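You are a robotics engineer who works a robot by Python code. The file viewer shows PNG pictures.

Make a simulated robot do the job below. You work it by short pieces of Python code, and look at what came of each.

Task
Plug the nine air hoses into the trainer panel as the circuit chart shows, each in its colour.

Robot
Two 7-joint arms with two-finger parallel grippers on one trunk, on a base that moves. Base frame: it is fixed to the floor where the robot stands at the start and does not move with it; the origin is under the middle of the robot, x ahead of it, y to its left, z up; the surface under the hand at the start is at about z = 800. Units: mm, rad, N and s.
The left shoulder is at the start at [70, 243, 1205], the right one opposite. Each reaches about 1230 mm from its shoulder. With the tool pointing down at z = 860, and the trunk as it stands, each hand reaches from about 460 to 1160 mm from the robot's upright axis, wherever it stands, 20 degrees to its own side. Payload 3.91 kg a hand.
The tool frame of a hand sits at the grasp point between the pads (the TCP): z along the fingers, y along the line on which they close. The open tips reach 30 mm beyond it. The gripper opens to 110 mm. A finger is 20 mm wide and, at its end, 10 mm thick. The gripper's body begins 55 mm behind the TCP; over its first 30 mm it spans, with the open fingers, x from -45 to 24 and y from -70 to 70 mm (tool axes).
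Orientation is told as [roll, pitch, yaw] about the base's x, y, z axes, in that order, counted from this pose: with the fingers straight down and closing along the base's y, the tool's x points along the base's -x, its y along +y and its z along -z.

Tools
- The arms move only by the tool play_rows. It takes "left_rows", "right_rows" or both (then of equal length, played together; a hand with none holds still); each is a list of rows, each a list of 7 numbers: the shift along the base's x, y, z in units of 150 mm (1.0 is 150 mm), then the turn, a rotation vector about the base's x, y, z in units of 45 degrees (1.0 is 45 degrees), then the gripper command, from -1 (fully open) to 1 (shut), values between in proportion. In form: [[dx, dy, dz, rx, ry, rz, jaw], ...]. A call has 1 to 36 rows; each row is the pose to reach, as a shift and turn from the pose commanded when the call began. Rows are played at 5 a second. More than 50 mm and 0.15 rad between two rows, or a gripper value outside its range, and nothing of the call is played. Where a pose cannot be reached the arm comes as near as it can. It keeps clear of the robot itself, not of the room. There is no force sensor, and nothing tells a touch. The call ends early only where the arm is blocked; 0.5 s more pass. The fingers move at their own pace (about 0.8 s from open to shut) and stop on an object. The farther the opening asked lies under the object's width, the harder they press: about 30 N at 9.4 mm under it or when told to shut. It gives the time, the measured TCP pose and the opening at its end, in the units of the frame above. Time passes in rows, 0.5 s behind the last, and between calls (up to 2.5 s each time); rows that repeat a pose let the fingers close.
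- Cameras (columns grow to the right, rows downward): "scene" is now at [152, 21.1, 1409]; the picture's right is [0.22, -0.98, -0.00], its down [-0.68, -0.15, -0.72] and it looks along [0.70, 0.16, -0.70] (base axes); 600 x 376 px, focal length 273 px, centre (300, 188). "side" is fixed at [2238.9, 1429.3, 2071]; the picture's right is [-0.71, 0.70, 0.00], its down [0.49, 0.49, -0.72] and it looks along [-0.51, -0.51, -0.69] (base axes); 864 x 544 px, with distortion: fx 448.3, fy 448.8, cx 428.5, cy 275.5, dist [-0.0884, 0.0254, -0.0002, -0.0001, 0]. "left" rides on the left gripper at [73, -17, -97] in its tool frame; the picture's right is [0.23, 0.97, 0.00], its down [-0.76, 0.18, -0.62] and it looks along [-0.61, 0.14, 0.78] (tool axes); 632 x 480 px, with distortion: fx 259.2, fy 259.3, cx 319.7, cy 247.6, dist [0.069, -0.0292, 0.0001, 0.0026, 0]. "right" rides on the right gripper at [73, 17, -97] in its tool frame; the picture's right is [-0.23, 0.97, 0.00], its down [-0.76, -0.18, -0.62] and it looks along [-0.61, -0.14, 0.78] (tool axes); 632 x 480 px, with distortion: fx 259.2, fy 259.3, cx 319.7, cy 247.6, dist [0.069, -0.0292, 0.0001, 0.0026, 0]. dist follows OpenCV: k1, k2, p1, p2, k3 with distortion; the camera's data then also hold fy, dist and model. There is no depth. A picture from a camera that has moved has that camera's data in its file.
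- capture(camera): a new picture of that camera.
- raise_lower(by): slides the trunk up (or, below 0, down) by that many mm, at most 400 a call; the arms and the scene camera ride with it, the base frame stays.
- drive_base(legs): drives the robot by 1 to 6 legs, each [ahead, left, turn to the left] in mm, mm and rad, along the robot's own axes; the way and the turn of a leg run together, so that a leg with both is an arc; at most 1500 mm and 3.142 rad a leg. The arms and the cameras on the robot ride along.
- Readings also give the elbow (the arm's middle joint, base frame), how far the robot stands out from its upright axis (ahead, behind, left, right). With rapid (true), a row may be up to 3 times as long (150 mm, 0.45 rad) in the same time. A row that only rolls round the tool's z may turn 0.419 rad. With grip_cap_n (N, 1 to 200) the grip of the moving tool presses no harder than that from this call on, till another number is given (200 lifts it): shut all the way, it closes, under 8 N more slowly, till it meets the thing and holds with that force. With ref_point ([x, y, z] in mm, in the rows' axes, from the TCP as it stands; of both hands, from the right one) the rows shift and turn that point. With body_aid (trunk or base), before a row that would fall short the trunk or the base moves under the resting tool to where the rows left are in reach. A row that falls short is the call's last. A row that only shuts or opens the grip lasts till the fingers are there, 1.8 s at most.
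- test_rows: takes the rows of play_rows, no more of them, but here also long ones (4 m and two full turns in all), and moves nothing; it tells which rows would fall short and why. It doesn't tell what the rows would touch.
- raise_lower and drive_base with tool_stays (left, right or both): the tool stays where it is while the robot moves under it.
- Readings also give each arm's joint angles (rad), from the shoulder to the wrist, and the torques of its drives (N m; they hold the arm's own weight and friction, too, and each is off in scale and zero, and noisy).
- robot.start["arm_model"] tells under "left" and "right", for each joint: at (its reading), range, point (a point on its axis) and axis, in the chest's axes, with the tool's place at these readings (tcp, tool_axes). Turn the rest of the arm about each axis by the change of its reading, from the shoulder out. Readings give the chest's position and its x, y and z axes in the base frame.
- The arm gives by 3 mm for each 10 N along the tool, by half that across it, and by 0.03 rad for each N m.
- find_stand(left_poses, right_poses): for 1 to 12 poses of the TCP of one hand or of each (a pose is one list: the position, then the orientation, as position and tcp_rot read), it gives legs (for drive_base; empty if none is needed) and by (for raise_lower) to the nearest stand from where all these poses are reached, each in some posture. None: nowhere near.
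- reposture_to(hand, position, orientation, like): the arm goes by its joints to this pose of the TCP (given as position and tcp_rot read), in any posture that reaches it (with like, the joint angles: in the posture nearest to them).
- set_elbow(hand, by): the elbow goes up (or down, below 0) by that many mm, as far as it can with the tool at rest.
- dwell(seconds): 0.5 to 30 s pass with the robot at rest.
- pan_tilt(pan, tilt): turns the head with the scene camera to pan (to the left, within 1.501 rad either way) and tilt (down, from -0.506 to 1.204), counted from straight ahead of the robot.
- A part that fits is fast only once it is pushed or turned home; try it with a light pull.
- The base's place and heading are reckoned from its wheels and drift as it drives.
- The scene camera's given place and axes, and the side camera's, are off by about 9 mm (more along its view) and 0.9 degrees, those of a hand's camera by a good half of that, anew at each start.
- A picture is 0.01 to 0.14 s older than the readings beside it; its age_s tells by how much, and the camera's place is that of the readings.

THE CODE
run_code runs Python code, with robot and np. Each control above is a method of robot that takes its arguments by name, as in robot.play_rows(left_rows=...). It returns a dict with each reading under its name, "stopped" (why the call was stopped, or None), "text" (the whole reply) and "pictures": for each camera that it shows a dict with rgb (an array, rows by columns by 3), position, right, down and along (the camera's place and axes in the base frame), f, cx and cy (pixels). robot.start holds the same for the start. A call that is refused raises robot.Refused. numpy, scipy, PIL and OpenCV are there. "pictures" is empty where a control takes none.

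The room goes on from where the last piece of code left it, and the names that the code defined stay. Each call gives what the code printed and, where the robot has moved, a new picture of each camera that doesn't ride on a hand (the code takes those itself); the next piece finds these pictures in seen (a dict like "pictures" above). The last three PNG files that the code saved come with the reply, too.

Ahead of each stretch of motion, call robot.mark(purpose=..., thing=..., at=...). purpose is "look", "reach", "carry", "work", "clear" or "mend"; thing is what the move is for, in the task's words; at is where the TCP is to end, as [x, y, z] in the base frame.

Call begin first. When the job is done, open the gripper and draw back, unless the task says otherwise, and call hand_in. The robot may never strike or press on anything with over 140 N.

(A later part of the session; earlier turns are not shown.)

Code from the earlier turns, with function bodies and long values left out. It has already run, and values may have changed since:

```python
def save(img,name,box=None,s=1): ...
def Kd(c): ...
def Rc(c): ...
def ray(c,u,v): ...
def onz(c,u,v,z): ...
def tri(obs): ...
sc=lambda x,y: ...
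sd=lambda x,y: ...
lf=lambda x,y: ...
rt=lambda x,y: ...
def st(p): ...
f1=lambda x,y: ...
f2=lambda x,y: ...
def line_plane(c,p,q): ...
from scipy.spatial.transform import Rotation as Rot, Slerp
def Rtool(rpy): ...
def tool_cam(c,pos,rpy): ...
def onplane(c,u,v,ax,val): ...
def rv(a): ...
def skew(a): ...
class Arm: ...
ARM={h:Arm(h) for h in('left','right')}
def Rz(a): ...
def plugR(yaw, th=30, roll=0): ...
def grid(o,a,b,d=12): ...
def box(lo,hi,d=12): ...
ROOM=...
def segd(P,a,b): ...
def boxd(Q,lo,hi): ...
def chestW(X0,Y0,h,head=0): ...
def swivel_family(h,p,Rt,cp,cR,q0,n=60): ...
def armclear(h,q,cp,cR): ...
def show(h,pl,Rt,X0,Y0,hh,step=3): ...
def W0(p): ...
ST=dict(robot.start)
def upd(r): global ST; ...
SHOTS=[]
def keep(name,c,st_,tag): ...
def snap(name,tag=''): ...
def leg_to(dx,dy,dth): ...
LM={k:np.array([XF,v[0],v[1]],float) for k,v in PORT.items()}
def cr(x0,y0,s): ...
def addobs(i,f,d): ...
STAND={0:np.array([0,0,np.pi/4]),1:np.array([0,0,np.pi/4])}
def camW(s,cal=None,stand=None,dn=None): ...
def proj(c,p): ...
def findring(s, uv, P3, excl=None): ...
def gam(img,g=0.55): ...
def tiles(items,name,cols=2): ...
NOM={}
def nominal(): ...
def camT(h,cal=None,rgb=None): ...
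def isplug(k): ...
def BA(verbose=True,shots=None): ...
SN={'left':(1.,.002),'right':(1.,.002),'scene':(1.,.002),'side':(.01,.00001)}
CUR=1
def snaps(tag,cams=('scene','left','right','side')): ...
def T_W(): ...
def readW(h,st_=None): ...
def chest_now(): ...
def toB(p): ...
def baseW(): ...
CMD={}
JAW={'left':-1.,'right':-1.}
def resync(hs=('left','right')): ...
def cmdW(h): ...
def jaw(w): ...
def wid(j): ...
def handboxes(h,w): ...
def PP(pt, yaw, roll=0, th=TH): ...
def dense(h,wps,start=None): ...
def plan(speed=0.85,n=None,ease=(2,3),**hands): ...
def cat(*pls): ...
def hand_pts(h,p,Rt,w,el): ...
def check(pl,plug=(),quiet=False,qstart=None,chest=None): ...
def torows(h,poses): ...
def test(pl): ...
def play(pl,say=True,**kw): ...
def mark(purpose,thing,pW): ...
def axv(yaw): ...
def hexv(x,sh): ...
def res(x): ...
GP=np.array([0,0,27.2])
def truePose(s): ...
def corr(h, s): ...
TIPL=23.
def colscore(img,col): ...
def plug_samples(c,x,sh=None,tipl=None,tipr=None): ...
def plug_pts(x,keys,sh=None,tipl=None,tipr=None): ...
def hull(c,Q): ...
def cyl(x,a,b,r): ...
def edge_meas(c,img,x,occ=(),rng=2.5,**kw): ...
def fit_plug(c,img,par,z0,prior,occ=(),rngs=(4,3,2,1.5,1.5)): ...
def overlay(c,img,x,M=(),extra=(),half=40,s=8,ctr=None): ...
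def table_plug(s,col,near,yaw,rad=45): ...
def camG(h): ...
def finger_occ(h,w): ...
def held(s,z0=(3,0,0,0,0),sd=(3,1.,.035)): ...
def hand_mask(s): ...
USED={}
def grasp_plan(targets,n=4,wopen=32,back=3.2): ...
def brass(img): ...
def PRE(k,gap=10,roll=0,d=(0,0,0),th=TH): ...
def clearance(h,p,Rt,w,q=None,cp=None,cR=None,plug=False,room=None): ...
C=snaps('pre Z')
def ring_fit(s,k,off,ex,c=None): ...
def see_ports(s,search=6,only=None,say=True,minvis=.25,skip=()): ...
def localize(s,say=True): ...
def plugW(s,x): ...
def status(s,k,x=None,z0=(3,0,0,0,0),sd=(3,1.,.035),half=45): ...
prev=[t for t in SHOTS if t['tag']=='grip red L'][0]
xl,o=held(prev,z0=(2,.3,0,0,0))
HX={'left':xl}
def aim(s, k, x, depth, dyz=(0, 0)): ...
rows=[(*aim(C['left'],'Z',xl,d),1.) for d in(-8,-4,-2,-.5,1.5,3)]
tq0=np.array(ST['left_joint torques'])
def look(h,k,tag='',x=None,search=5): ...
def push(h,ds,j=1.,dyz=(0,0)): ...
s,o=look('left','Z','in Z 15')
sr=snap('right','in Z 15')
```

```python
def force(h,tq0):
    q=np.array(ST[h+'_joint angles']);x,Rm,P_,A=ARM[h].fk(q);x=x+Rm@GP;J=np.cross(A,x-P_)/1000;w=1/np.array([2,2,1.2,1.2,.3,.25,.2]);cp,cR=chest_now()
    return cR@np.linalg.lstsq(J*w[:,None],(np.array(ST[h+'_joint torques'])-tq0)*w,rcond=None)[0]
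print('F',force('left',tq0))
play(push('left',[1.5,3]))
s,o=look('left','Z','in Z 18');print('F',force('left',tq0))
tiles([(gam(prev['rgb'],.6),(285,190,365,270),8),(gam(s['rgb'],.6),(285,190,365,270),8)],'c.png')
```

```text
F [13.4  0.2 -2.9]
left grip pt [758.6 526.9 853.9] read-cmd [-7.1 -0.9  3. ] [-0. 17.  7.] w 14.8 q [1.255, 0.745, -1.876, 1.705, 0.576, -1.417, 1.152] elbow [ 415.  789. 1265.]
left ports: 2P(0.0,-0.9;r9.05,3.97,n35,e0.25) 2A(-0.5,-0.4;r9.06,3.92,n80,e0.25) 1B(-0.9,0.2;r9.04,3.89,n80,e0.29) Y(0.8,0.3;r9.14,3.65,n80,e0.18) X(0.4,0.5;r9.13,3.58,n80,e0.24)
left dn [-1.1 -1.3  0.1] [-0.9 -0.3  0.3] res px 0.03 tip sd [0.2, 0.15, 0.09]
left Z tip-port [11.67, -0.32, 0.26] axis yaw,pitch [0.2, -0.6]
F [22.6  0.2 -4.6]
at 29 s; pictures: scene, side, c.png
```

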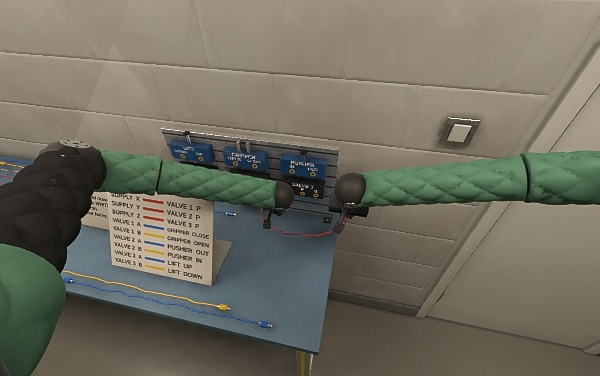

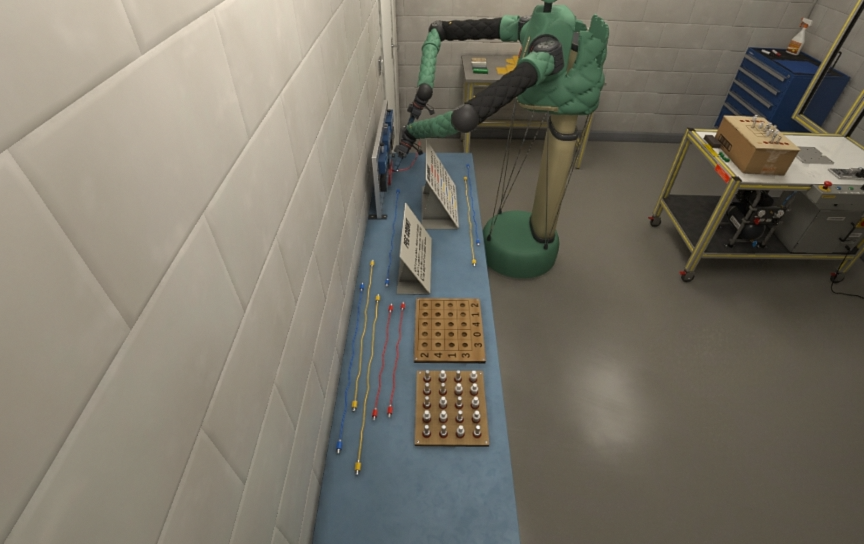

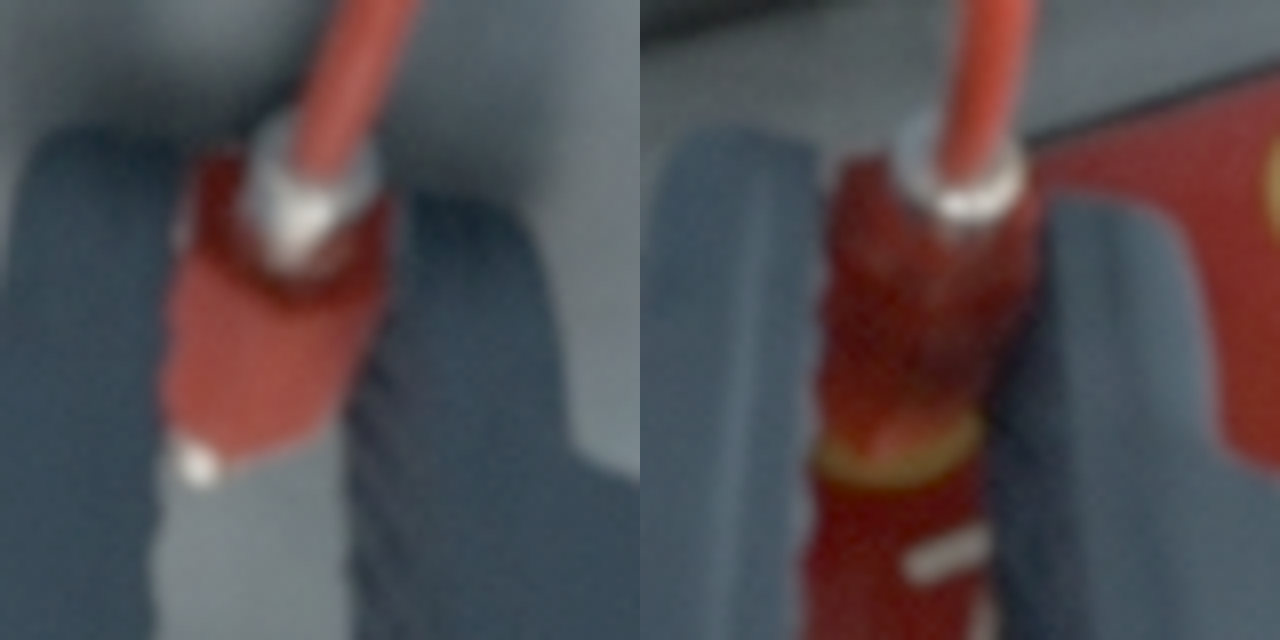

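```python
play(push('left',[-4,-7,-9]))
s,o=look('left','Z','pull Z');print('F',force('left',tq0))
```

```text
left grip pt [758.7 527.2 853.9] read-cmd [ 1.6 -0.6  2.8] [-1.  2.  2.] w 14.8 q [1.251, 0.756, -1.874, 1.719, 0.56, -1.414, 1.159] elbow [ 412.  795. 1265.]
left ports: 2P(0.3,0.7;r9.13,3.98,n32,e0.24) 2A(0.5,0.7;r9.21,3.97,n80,e0.24) 1B(0.5,0.7;r9.09,3.94,n80,e0.28) Y(0.3,0.6;r9.24,3.66,n80,e0.19) X(0.3,0.6;r9.25,3.64,n80,e0.23)
left dn [-0.1 -0.  -0.1] [-1.2  1.1 -0.1] res px 0.06 tip sd [0.2, 0.15, 0.09]
left Z tip-port [11.5, -0.41, 0.42] axis yaw,pitch [-0.2, -0.1]
F [-1.6  0.   1.5]
at 30 s; pictures: scene, side
```

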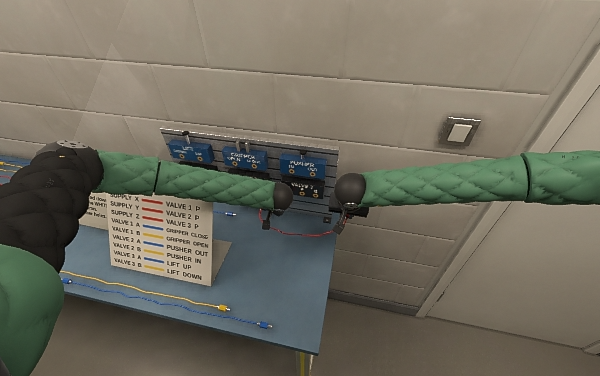

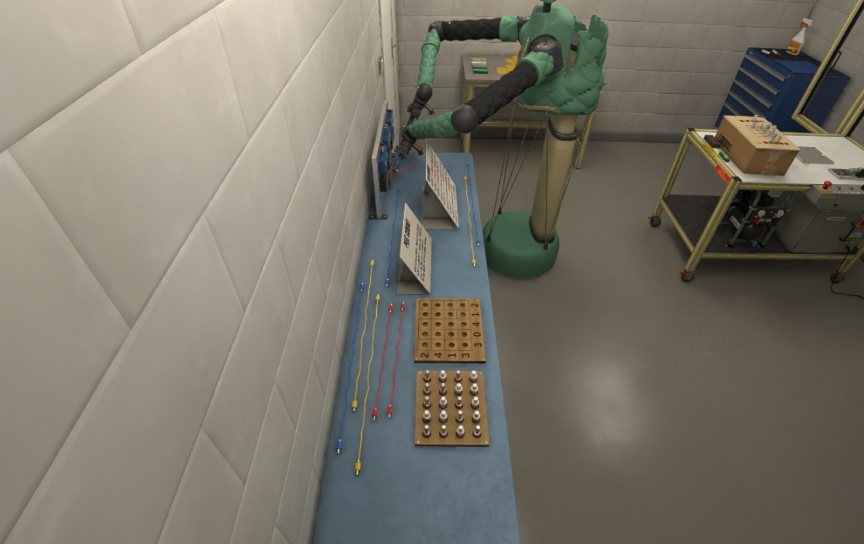

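```python
nominal()
def use_tcp(s):
    h=s['cam']
    if h in ARM:
        Rt=Rtool(s['st'][h+'_tcp_rot']);s['position']=np.array(s['st'][h+'_position'])+Rt@NOM[h][0];s['Rm']=Rt@NOM[h][1];s.pop('dn',None)
for t in SHOTS: use_tcp(t)
_snap=snap
def snap(name,tag=''):
    s=_snap(name,tag);s['stand']=CUR;use_tcp(s);return s
SN['left']=SN['right']=(.5,.0015)
BA()
xl,o=held(prev,z0=(2,.3,0,0,0));localize(s);status(s,'Z',xl)
prevR=[t for t in SHOTS if t['tag']=='grip red R'][0];xr_,o=held(prevR,z0=(2,.3,0,0,0))
```

```text
rms 0.47 pad [ 9.3 26.9] table [802.] [0.7]
scene [ -3.8   0.1 -11.1] [0.9, 0.01, 0.43] sd [1.5 1.5 1. ] [0.1, 0.1, 0.08]
left [ 0.9 -4.4 -3.4] [0.47, 0.18, 0.16] sd [0.2 0.4 0.5] [0.06, 0.07, 0.05]
right [2.2 1.8 6. ] [-0.51, -0.06, -0.13] sd [0.3 0.5 0.5] [0.1, 0.09, 0.07]
side [ 0.3 -0.1 -6.4] [-0.04, 0.08, -0.47] sd [5.2 5.1 6.8] [0.14, 0.15, 0.18]
stand 0 [-2.  -1.6] 45.04
stand 1 [ 3.8 -3.7] 46.3
scene start dn [ 0.2  0.2 -0.1] [-0.6 -0.5 -0.4] med 0.08 worst pegTL 1.6
right start dn [-0.2 -0.1  0.3] [ 0.2 -0.7  0.2] med 0.13 worst chFR 1.2
left start dn [0.2 0.  0.1] [-0.4 -1.1  0.7] med 0.25 worst chFR 0.5
side start dn [-0.  0.  0.] [0. 0. 0.] med 0.27 worst chTL 1.4
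scene stand1 dn [-0.4 -0.3  0.1] [ 0.2 -0.3  0.4] med 0.07 worst chFR 0.9
left stand1 dn [-0.1  0.5  0.6] [ 0.1 -0.1  0.1] med 0.1 worst 1A 0.8
right stand1 dn [-0.2  0.2  0.1] [1.  0.6 0.9] med 0.41 worst footR 0.6
scene raised dn [ 0.1  0.2 -0. ] [ 0.3 -0.  -0.1] med 0.05 worst 2B 0.1
left raised dn [-0.2  0.4  0.5] [ 0.8 -0.2  1. ] med 0.06 worst 1P 0.2
right pre red R dn [-0.  -0.1  0.7] [-1.   0.4 -0.3] med 0.32 worst footR 0.7
scene pre red L dn [-0.  0.  0.] [ 0.3 -0.1 -0.1] med 0.03 worst OPEN 0.1
left pre red L dn [ 0.5 -2.7 -0.1] [-1.5  1.7 -0.5] med 0.19 worst chFR 1.4
scene pre Z dn [0.  0.1 0. ] [ 0.2 -0.   0. ] med 0.04 worst CLOSE 0.1
left pre Z dn [ 0.3 -0.2 -0.2] [ 0.1 -0.   0.7] med 0.09 worst blu2R 0.4
right pre Z dn [ 0.  -0.2 -1. ] [-0.6  1.6 -0.8] med 0.08 worst footR 0.5
left in Z 3 dn [ 0.6 -0.2 -0.3] [ 0.1  0.2 -0.4] med 0.04 worst 2P 0.2
left in Z 7 dn [ 0.2  0.2 -0.4] [-1.1  0.4 -0.4] med 0.06 worst 2P 0.1
left in Z 15 dn [-0.4  0.2 -0.2] [-0.3  0.2  0.2] med 0.04 worst 2A 0.0
left in Z 18 dn [-0.4  0.  -0.3] [ 1.  -1.2  1.4] med 0.11 worst 2P 0.1
left pull Z dn [-0.3  0.4 -0. ] [-0.8  1.6 -1.3] med 0.1 worst 2P 0.2
left held: centre [2.04, 0.39, 1.11] yaw,pitch [ 0.  -0.5] tip [25.04, 0.41, 0.91] n 40 rms 0.47
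left dn [-0.4  0.4  0.1] [-1.1  2.4 -1.7] res px 0.07 tip sd [0.2, 0.15, 0.09]
left Z tip-port [12.35, -0.06, 0.18] axis yaw,pitch [-0.2, -0.0]
right held: centre [2.07, -0.35, 1.9] yaw,pitch [-0.3 -0.1] tip [25.07, -0.49, 1.86] n 33 rms 0.48
at 30 s; pictures: none, as the robot has not moved
```

```python
USED['Z']='red';HX['right']=xr_;HOME={'left':12.3}
def release(h,fwd=2.5,w=34):
    p,Rt=cmdW(h);return {h:[(p+[fwd,0,0],Rt,1.),(p+[fwd,0,0],Rt,jaw(w))]}
def addplug(k):
    ROOM['plugs']=np.vstack([ROOM.get('plugs',np.zeros((0,3)))]+[box(LM[k]+[-22,-7,-7],LM[k]+[0,7,7],7),box(LM[k]+[-50,-3,-3],LM[k]+[-22,3,3],7)])
class At:
    # plan from the end of an earlier plan
    def __init__(s,pl): s.pl=pl
    def __enter__(s):
        s.c=dict(CMD);s.j=dict(JAW);Rw,t=T_W()
        for h,r in s.pl.items(): p,Rt,j=r[-1];CMD[h]=(Rw.T@(p-t),Rw.T@Rt);JAW[h]=j
    def __exit__(s,*a): CMD.update(s.c);JAW.update(s.j)
def back(h,d,extra=(0,0,0)): p,Rt=cmdW(h);return p-Rt[:,2]*d+np.array(extra,float),Rt
def off(h):
    # present reading minus command, to be taken off new targets
    return readW(h)[0]-cmdW(h)[0]
def sh(pose,d): return pose[0]+np.array(d,float),pose[1]
addplug('Z')
p1=release('left')
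with At(p1):
    p2=plan(n=5,ease=(1,0),left=[(*back('left',45,(-8,0,0)),jaw(34)),(*PP([700,520,960],10,22),jaw(40))])
with At(cat(p1,p2)):
    p3=plan(ease=(0,3),left=[(*PP([670,560,1110],35,5),jaw(44)),(*PP([640,620,1150],55,0),jaw(44))],
      right=[(*PP([705,250,945],0),1.),(*sh(PRE('3P',22),-off('right')),1.),(*sh(PRE('3P',9),-off('right')),1.)],n=11)
pl=cat(p1,p2,p3);qs=check(pl,plug=('right',));test(pl)
```

```text
left 18 rows; ik err 0.0001 joint margin 0.32 (6, 17) end q [1.4, 1.16, -1.49, 2.12, 1.06, -1.68, 1.89] elbow [ 268.  930. 1366.] | closest [('f1-plugs', 0, 0), ('f2-plugs', 0, 0), ('f2-panel', 1, 0), ('f1-panel', 1, 1)]
right 18 rows; ik err 0.0001 joint margin 0.56 (2, 17) end q [1.41, 0.16, -1.88, 1.57, -2.2, 1.22, -1.52] elbow [ 560.  -86. 1310.] | closest [('plug-panel', 7, 17), ('f1-panel', 23, 17), ('f2-panel', 23, 17), ('g1-panel', 31, 17)]
arm-arm 75 3 plug sep max 334 end 334
every row is in reach
at 30 s; pictures: scene, side
```

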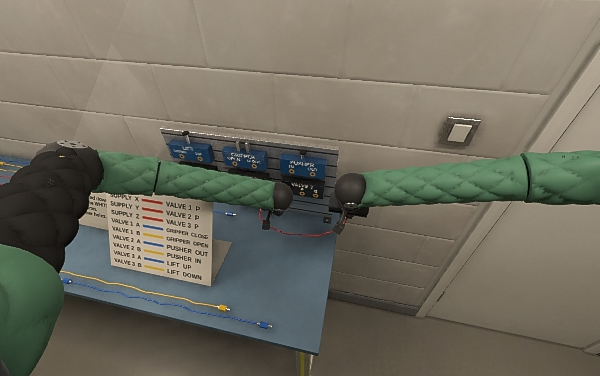

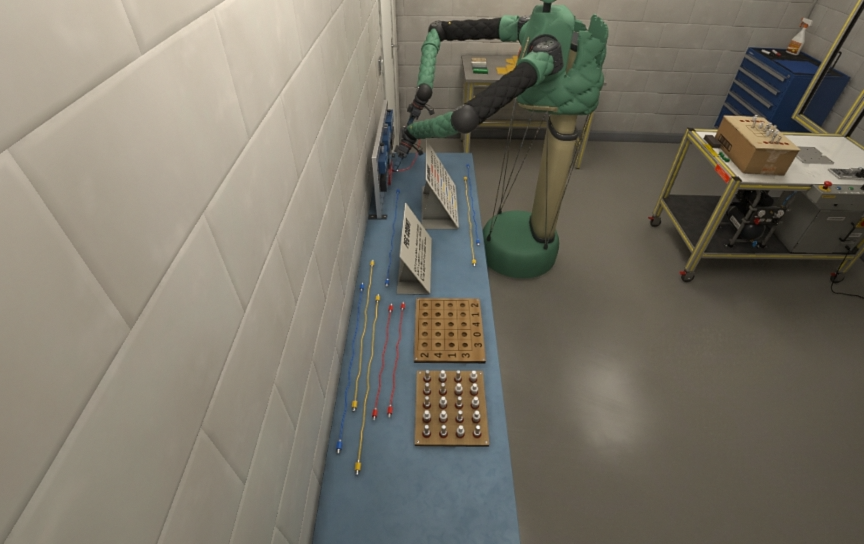

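```python
def check(pl,plug=(),quiet=False,qstart=None,chest=None,skip=0):
    cp,cR=chest_now() if chest is None else chest;hp={};qs={};check.min=999
    for h in ARM:
        q=np.array(ST[h+'_joint angles']) if qstart is None else qstart[h].copy();A=ARM[h];worst={};hp[h]=[]
        rows=pl.get(h,[(*cmdW(h),JAW[h])]);err=0;marg=9;pp=cmdW(h) if qstart is None else rows[0];step=[0,0]
        for i,(p,Rt,j) in enumerate(rows):
            step=[max(step[0],np.linalg.norm(p-pp[0])),max(step[1],Rot.from_matrix(Rt@pp[1].T).magnitude())];pp=(p,Rt)
            q,e=A.ik(cR.T@(p-cp),cR.T@Rt,q);err=max(err,e);m=np.minimum(q-A.rng[:,0],A.rng[:,1]-q)
            if m.min()<marg: marg=m.min();mj=(int(m.argmin())+1,i)
            w=max(wid(j),15);res,el=clearance(h,p,Rt,w,q,cp,cR,h in plug);hp[h].append(hand_pts(h,p,Rt,w,el))
            for k,v in res.items():
                part,ob=k.split('-');fing=part in('f1','f2','g1','g2','plug')
                if fing and i<skip: continue
                key=ob+('*' if fing else '')
                if key not in worst or v<worst[key][0]: worst[key]=(v,part,i)
                if not fing: check.min=min(check.min,v)
        qs[h]=q
        if h in pl and not quiet: print(h,len(rows),'rows, step',round(step[0]),round(step[1],3),'ikerr',round(err,3),'jmargin',round(marg,2),mj,'q',q.round(2).tolist(),'elbow',el.round(),'|',' '.join(f"{k}:{v[1]}={int(v[0])}@{v[2]}" for k,v in sorted(worst.items(),key=lambda a:a[1][0]) if v[0]<60))
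    n=max(len(v) for v in hp.values());dd=[]
    for i in range(n):
        (a,ra),(b,rb)=[hp[h][min(i,len(hp[h])-1)] for h in ARM];dd.append((np.linalg.norm(a[:,None]-b[None],axis=2)-ra[:,None]-rb[None]).min())
    G=[[(lambda r:r[0]+r[1]@GP)(pl[h][i] if h in pl else cmdW(h)) for h in ARM] for i in range(n)];sep=[np.linalg.norm(a-b) for a,b in G];check.min=min(check.min,min(dd))
    if not quiet: print('arm-arm',int(min(dd)),'@',int(np.argmin(dd)),'plug sep max',int(max(sep)),'end',int(sep[-1]))
    return qs
qs=check(pl,plug=('right',),skip=4)
if check.min>10:
    a=cat(p1,p2);mark('clear','red hose at SUPPLY Z',a['left'][-1][0]);play(a)
    mark('carry','red hose to VALVE 3 P',p3['right'][-1][0]);play(p3)
    C=snaps('pre 3P');see_ports(C['right'],6);localize(C['right']);x,o=status(C['right'],'3P',HX['right'])
    save(C['right']['rgb'],'a.png',None,2);save(o,'b.png');save(C['left']['rgb'],'c.png',None,2)
```

```text
left 18 rows, step 33 0.097 ikerr 0.0 jmargin 0.32 (6, 17) q [1.4, 1.16, -1.49, 2.12, 1.06, -1.68, 1.89] elbow [ 268.  930. 1366.] | panel:body=13@0 chart:fore=19@0 panel*:f2=43@4 plugs*:f2=52@4
right 18 rows, step 19 0.001 ikerr 0.0 jmargin 0.56 (2, 17) q [1.41, 0.16, -1.88, 1.57, -2.2, 1.22, -1.52] elbow [ 560.  -86. 1310.] | panel*:plug=7@17 panel:body=34@17
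arm-arm 75 @ 3 plug sep max 334 end 334
left grip pt [699.4 519.6 960.7] read-cmd [-0.6 -0.4  0.6] [ 2. -1.  2.] w 42.9 q [1.306, 0.887, -1.752, 1.962, 0.726, -1.541, 1.306] elbow [ 373.  842. 1302.]
left grip pt [ 637.8  619.9 1151.5] read-cmd [-2.1 -0.2  1.5] [2. 4. 1.] w 43.8 q [1.415, 1.168, -1.494, 2.145, 1.065, -1.702, 1.911] elbow [ 261.  932. 1372.]
right grip pt [736.7 377.4 943. ] read-cmd [-0.9  0.4  0.6] [ 1.  1. -0.] w 14.7 q [1.421, 0.171, -1.881, 1.597, -2.21, 1.234, -1.497] elbow [ 558.  -94. 1314.]
right ports: 3P(0.0,-0.0;r9.27,3.98,n27,e0.12) 3A(0.2,-0.1;r9.20,3.95,n80,e0.13) 2B(1.4,-1.0;r9.22,3.95,n80,e0.29) Y(0.9,-1.5;r9.15,3.85,n76,e0.29)
right dn [ 0.5  0.2 -0.4] [ 1.7 -0.5 -2.4] res px 0.1 tip sd [0.29, 0.08, 0.16]
right 3P tip-port [-8.68, 1.86, -0.08] axis yaw,pitch [-0.5, -0.1]
at 35 s; pictures: scene, side, a.png, b.png, c.png
```

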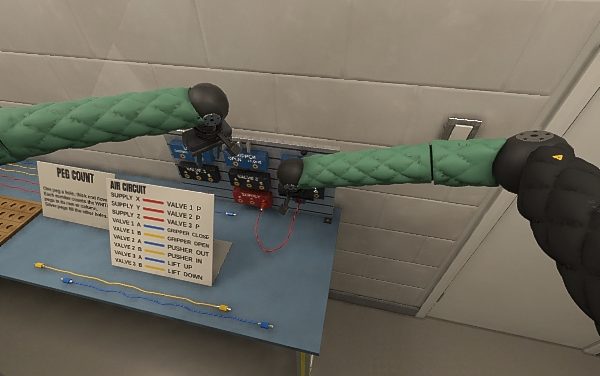

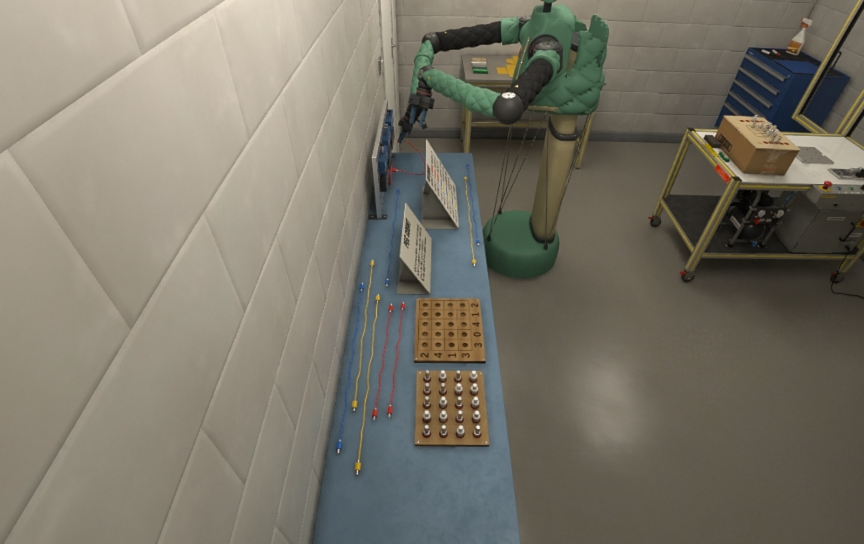

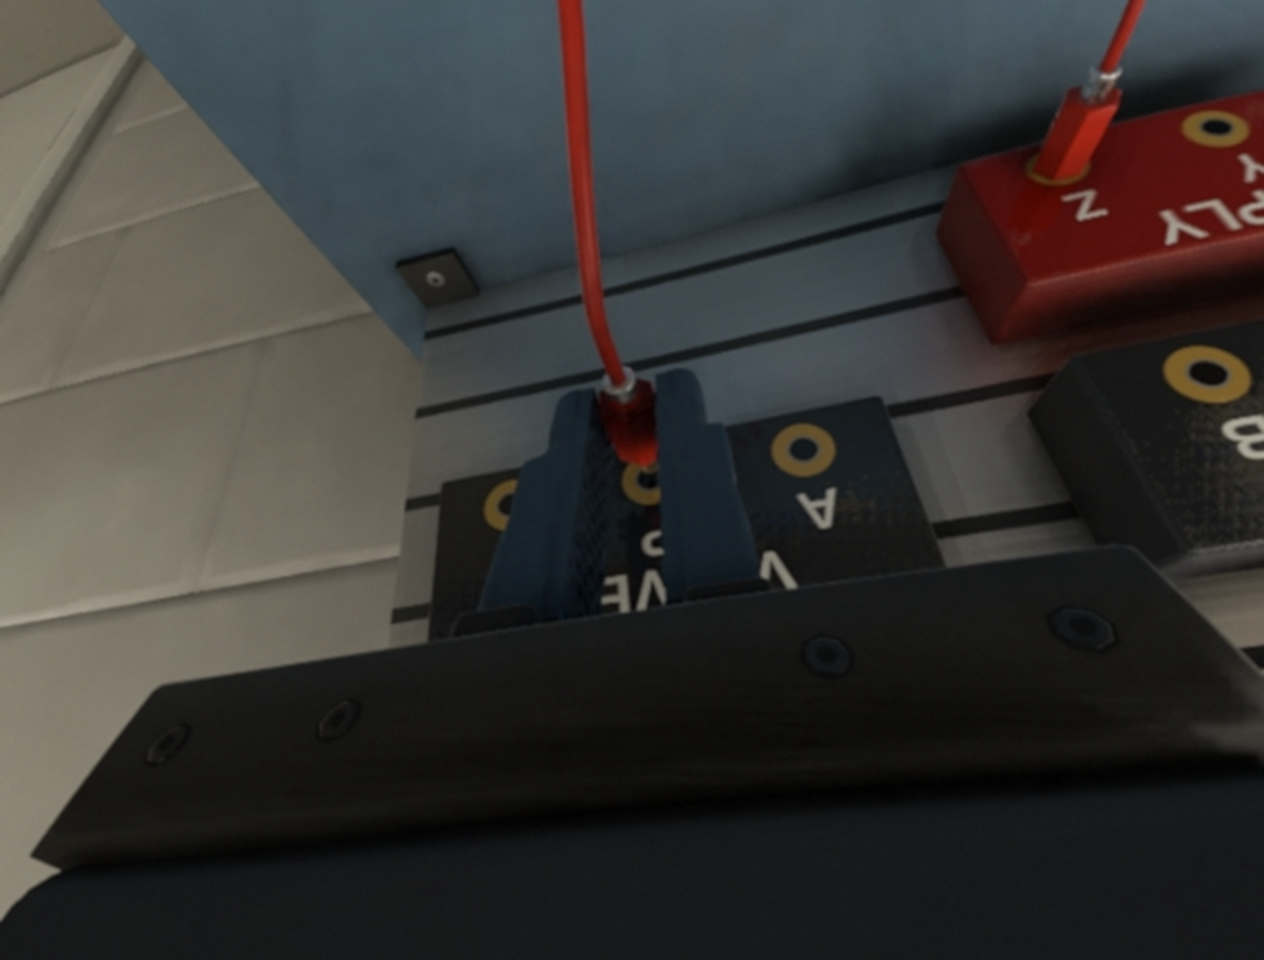

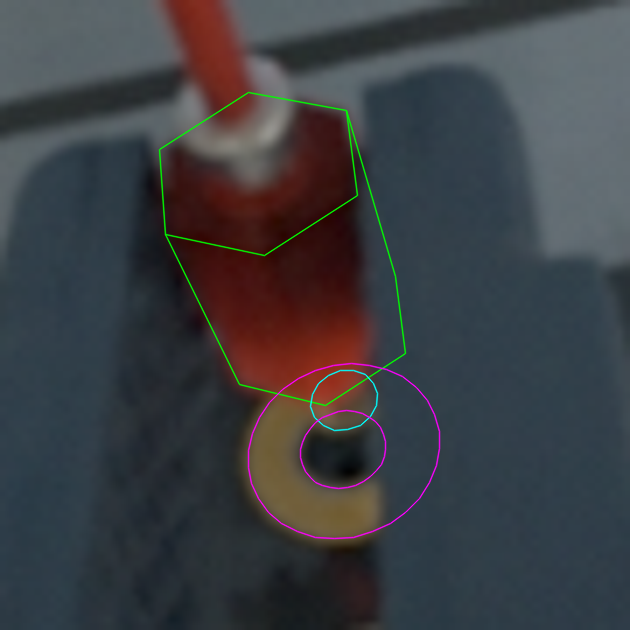

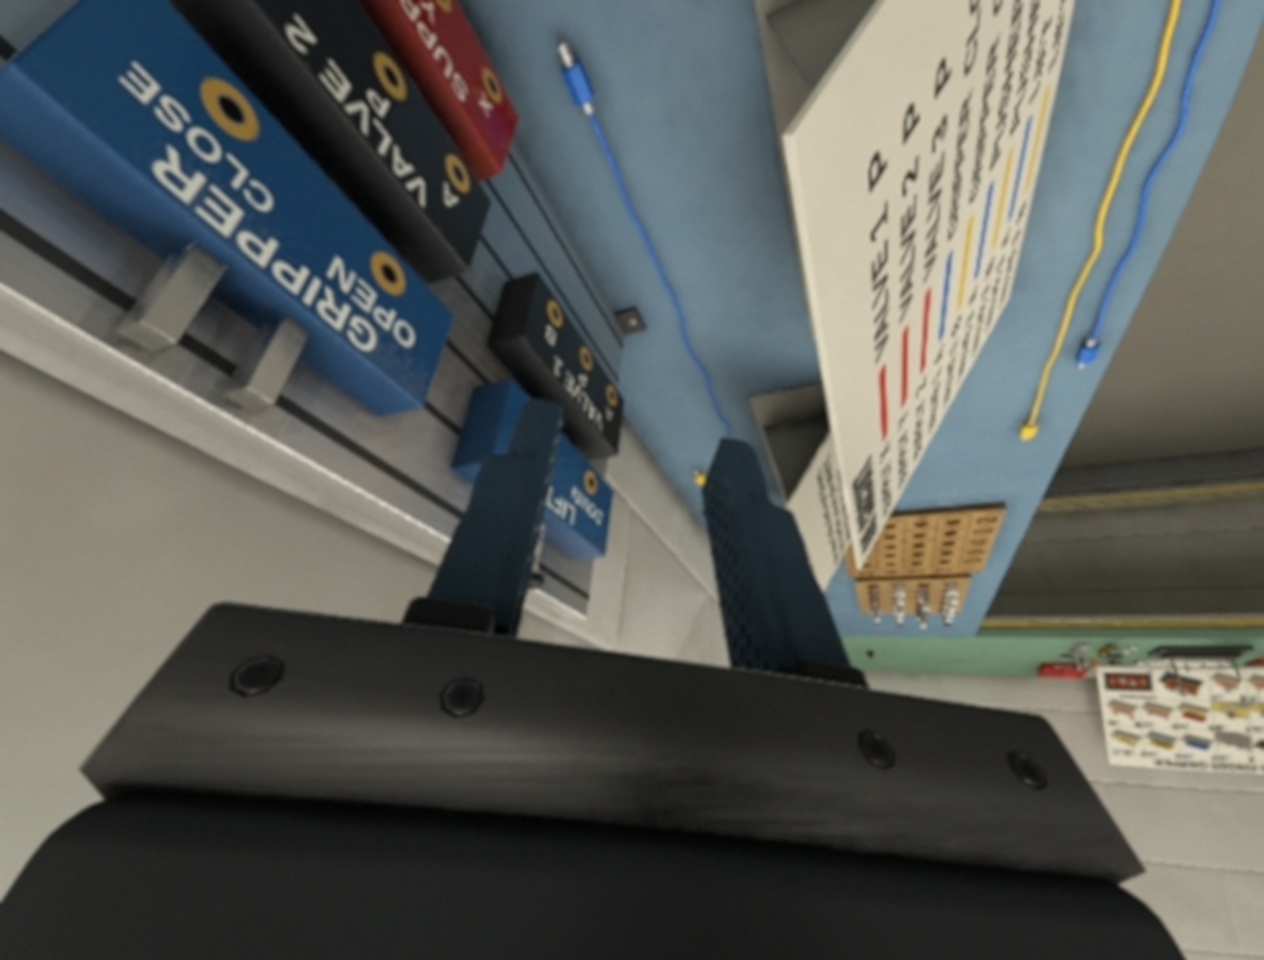

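```python
see_ports(C['left'],5);C['right']['obs']['footR']=(*cr(0,0,2)(435,279),.8)
BA(False)
xr_,o=held(prevR,z0=(2,.8,0,0,0));HX['right']=xr_
s=C['right'];status(s,'3P',xr_)
mark('work','red hose into VALVE 3 P',aim(s,'3P',xr_,12)[0])
tq0=np.array(ST['right_joint torques'])
play({'right':[(*aim(s,'3P',xr_,d),1.) for d in(-5,-2.5,-.5,2,4.5)]})
s,o=look('right','3P','in 3P');save(o,'a.png');print('F',force('right',tq0))
```

```text
left ports: CLOSE(3.3,0.5;r9.20,3.75,n80,e0.21) OPEN(2.4,0.5;r9.24,3.56,n80,e0.16) DOWN(1.0,0.4) 2P(2.3,0.4) 2A(1.8,0.3) 1B(1.2,0.3) 1P(1.2,0.3) 1A(1.0,0.3) X(1.7,0.2)
rms 0.48 pad [ 9.3 27.1] table [801.9] [0.7]
right held: centre [2.03, -0.31, 1.83] yaw,pitch [-0.4 -0.1] tip [25.03, -0.45, 1.79] n 33 rms 0.48
right 3P tip-port [-8.82, 1.86, 0.04] axis yaw,pitch [-0.5, -0.1]
right grip pt [747.2 374.6 944.2] read-cmd [-3.7 -0.4  1.9] [4. 8. 3.] w 14.7 q [1.422, 0.176, -1.878, 1.576, -2.196, 1.213, -1.536] elbow [ 553.  -95. 1315.]
right ports: 3B(-1.7,-0.3;r9.15,3.98,n42,e0.10) 3A(-0.5,-0.4;r9.19,3.97,n80,e0.17)
right dn [ 1.3  0.4 -0.4] [-0.  -0.2  0.7] res px 0.02 tip sd [0.19, 0.07, 0.13]
right 3P tip-port [2.58, -0.09, 0.87] axis yaw,pitch [0.3, -0.4]
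F [ 4.3 -4.1  0.9]
at 36 s; pictures: scene, side, a.png
```

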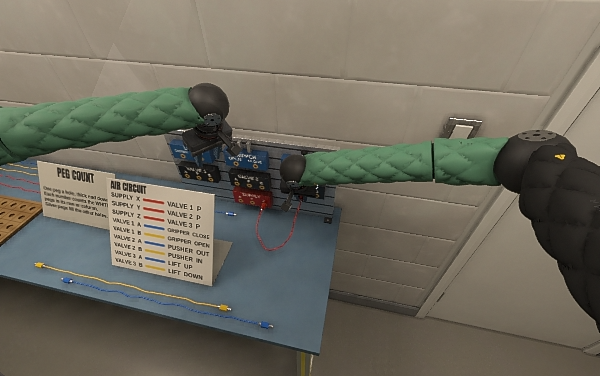

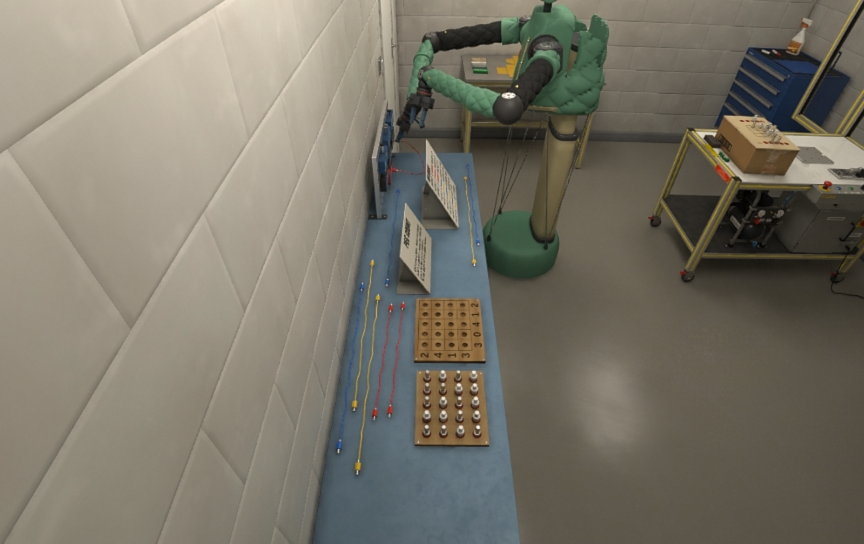

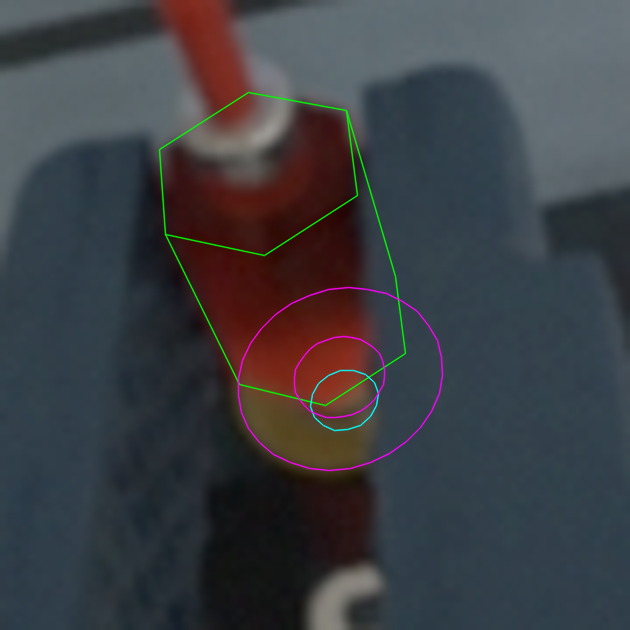

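```python
play(push('right',[1.5,2.5],dyz=(0,.6)))
s,o=look('right','3P','in 3P');save(o,'a.png');print('F',force('right',tq0))
```

```text
right grip pt [751.3 374.8 943.7] read-cmd [-2.2 -0.2  0.8] [4. 8. 3.] w 14.7 q [1.422, 0.173, -1.878, 1.569, -2.192, 1.213, -1.541] elbow [ 559.  -94. 1315.]
right ports: 3B(-0.7,-0.1;r9.07,3.97,n48,e0.10) 3A(-0.8,0.0;r9.12,3.96,n80,e0.13)
right dn [0.  0.4 0.1] [-0.2 -0.1  0.5] res px 0.01 tip sd [0.18, 0.07, 0.12]
right 3P tip-port [5.33, -0.05, 0.86] axis yaw,pitch [0.3, -0.4]
F [ 4.9 -2.8  1.9]
at 36 s; pictures: scene, side, a.png
```

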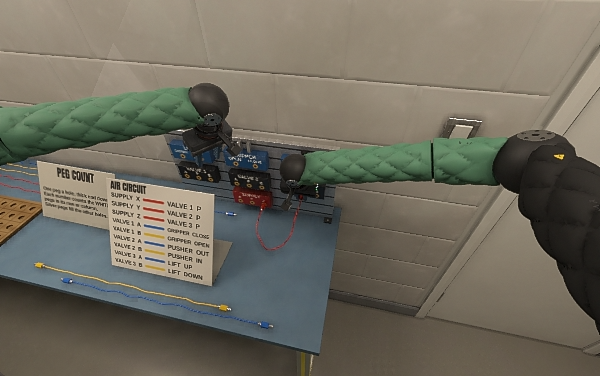

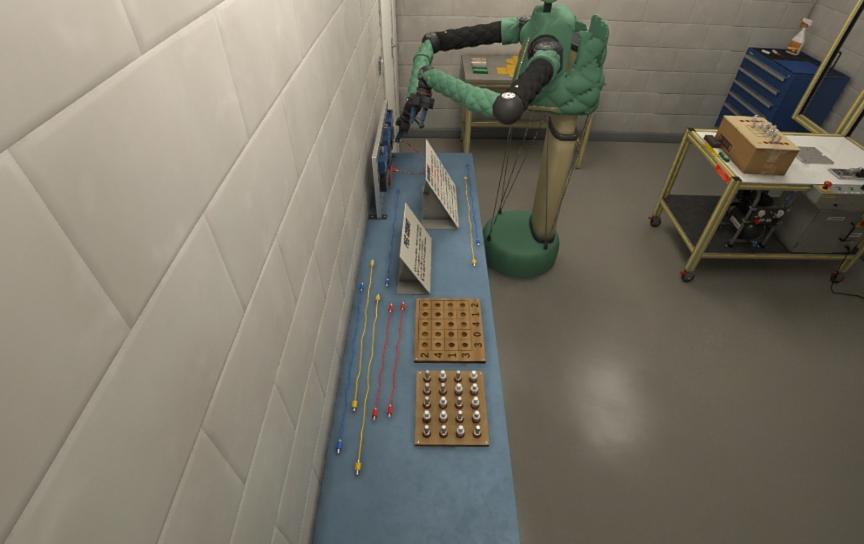

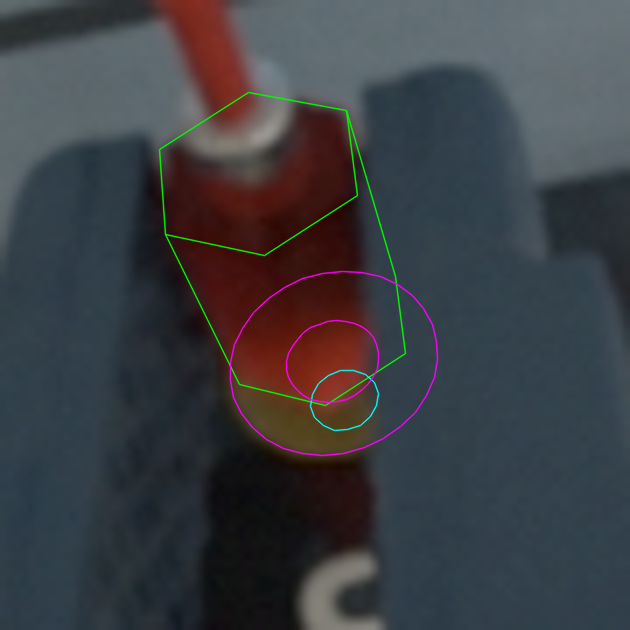

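```python
play(push('right',[3.5,7,9.5,11,11]))
s,o=look('right','3P','home 3P');print('F',force('right',tq0))
play(push('right',[-4,-7.5,-9.5]))
s,o=look('right','3P','pull 3P');save(o,'a.png');print('F',force('right',tq0))
```

```text
right grip pt [756.3 374.  943.6] read-cmd [-7.8 -0.9  0.8] [ 2. 19.  3.] w 14.7 q [1.422, 0.169, -1.874, 1.546, -2.173, 1.206, -1.562] elbow [ 558.  -93. 1316.]
right ports: 3B(-2.7,-1.1;r9.09,3.96,n66,e0.12) 3A(-2.2,-1.4;r9.15,3.98,n80,e0.15)
right dn [1.  1.  0.3] [ 0.8 -0.7  0.6] res px 0.01 tip sd [0.16, 0.06, 0.12]
right 3P tip-port [11.48, -0.0, 0.78] axis yaw,pitch [0.3, -1.0]
F [15.5 -1.3  3.7]
right grip pt [757.5 375.2 943.3] read-cmd [2.3 0.1 0.3] [ 5. -0.  5.] w 14.7 q [1.424, 0.175, -1.878, 1.566, -2.201, 1.208, -1.539] elbow [ 555.  -95. 1317.]
right ports: 3B(0.3,-0.3;r9.05,3.94,n64,e0.10) 3A(-0.1,-0.2;r9.11,3.97,n80,e0.14)
right dn [-0.3 -0.   0.3] [-0.1 -0.1 -0. ] res px 0.0 tip sd [0.16, 0.06, 0.12]
right 3P tip-port [11.23, -0.06, 0.86] axis yaw,pitch [0.4, 0.1]
F [-8.8 -6.5  3.5]
at 39 s; pictures: scene, side, a.png
```

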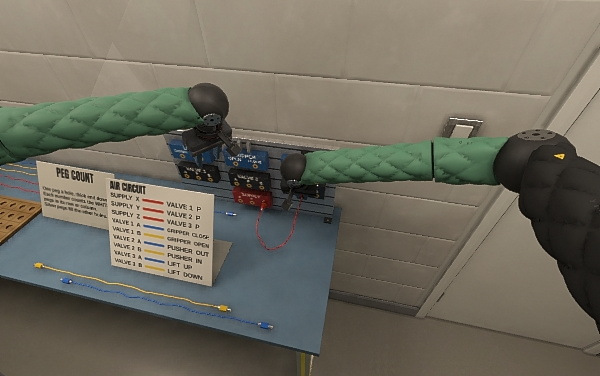

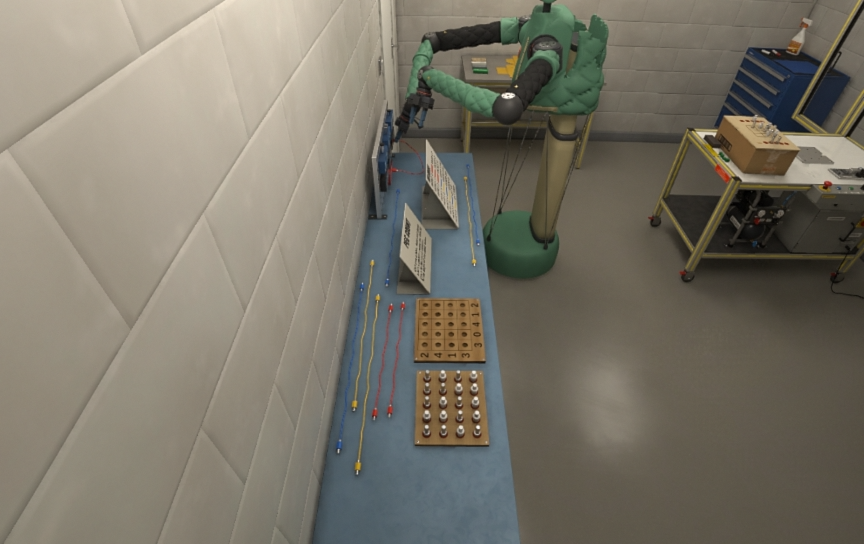

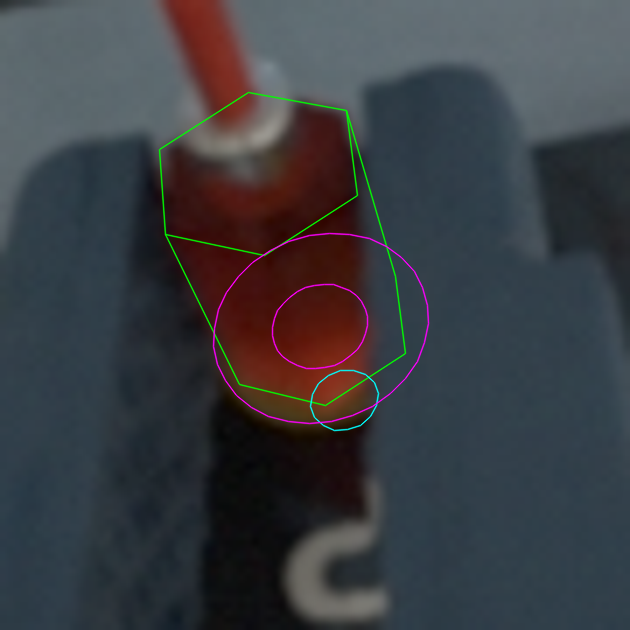

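```python
USED['3P']='red';addplug('3P')
c0=camW(SHOTS[0]);print('brick chart foot',onz(c0,95,55,800),onz(c0,22,66,800),'green edge',onz(c0,158,57,800),onz(c0,5,88,800))
p1=release('right')
with At(p1):
    p2=plan(ease=(2,3),right=[(*back('right',45,(-8,0,0)),jaw(34)),(*PP([700,320,1060],-20,0,20),jaw(40)),(*PP([660,110,1140],-65,0,15),jaw(44))])
pl=cat(p1,p2);qs=check(pl,skip=4)
if check.min>10:
    mark('clear','red hose at VALVE 3 P',pl['right'][-1][0]);play(pl)
    C=snaps('after 3P');save(C['scene']['rgb'],'a.png',(150,120,360,290),6)
```

```text
brick chart foot [ -22.9 2566.9  800. ] [-430.8 2586.3  800. ] green edge [ 332.1 2279.6  800. ] [-481.4 2219.2  800. ]
right 16 rows, step 38 0.116 ikerr 0.0 jmargin 0.31 (6, 15) q [1.55, 0.62, -1.65, 1.97, -1.79, 1.7, -0.66] elbow [ 493. -317. 1394.] | panel:body=14@0 panel*:f1=40@4 plugs*:f1=56@4
arm-arm 69 @ 4 plug sep max 510 end 510
right grip pt [ 659.9  109.4 1141.4] read-cmd [-0.1 -0.5  1.4] [-2. -3. -3.] w 43.9 q [1.574, 0.625, -1.663, 1.986, -1.772, 1.695, -0.639] elbow [ 488. -322. 1401.]
at 42 s; pictures: scene, side, a.png
```

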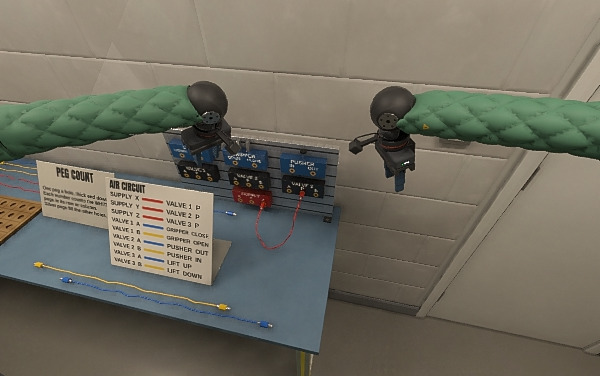

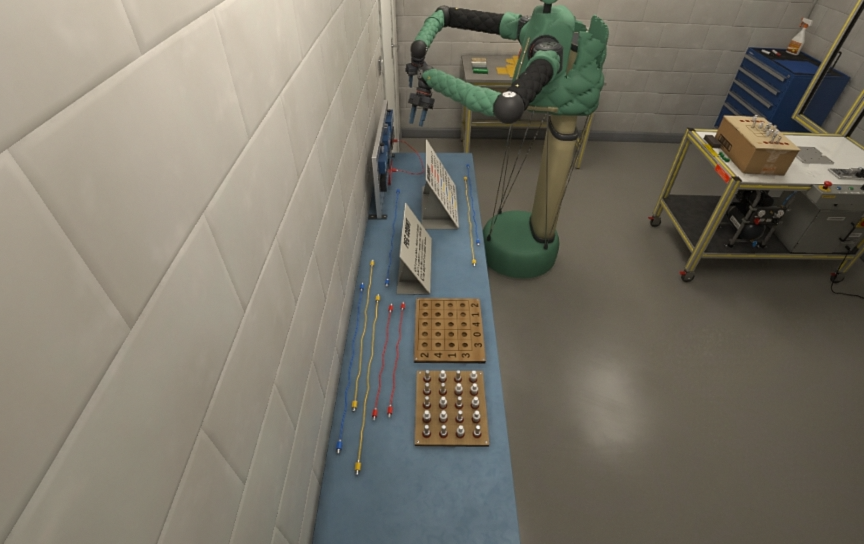

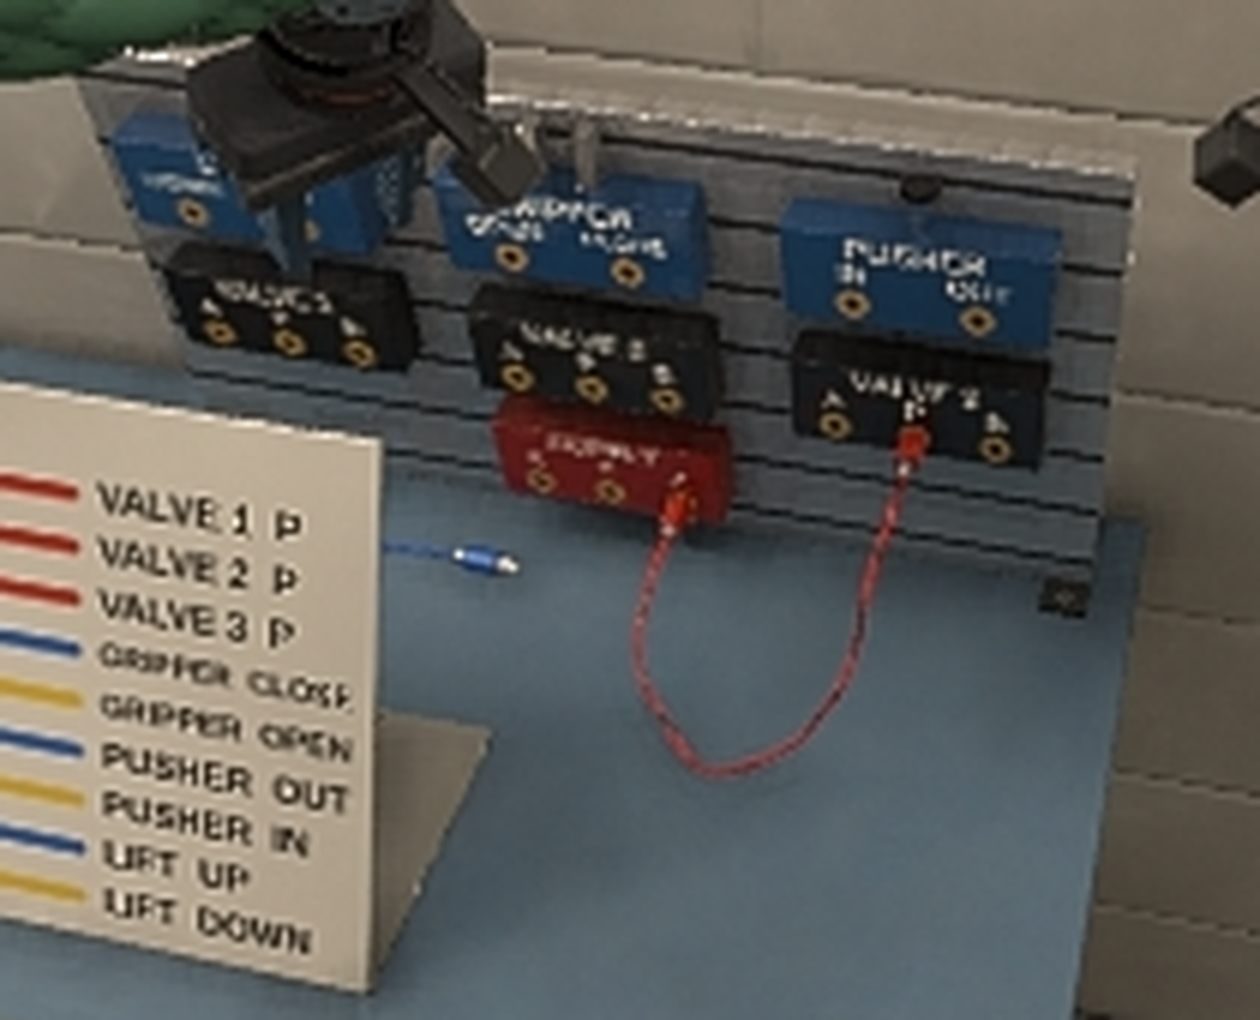

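```python
def drive_to(X,Y,hd=0.):
    global CUR
    b,a=baseW();d=Rz(-a)[:2,:2]@(np.array([X,Y])-b);dth=hd-a
    if abs(dth)<0.006: dth=0.
    lg=leg_to(float(d[0]),float(d[1]),float(dth));print('leg',np.round(lg,3).tolist())
    r=upd(robot.drive_base(legs=[lg]));STAND[CUR+1]=STAND[CUR].copy();CUR+=1;resync();print('base',baseW(),'stopped',r['stopped'])
mark('reach','second red hose',[696,1883,835])
drive_to(-40,1660)
C=snaps('far1')
save(C['scene']['rgb'],'a.png',None,2.5);save(C['left']['rgb'],'b.png',None,2);save(C['right']['rgb'],'c.png',None,2)
```

```text
leg [7.455, 1456.488, 0.0]
base (array([ -78.5, 1678.2]), np.float64(0.035346353806109065)) stopped None
at 52 s; pictures: scene, side, a.png, b.png, c.png
```

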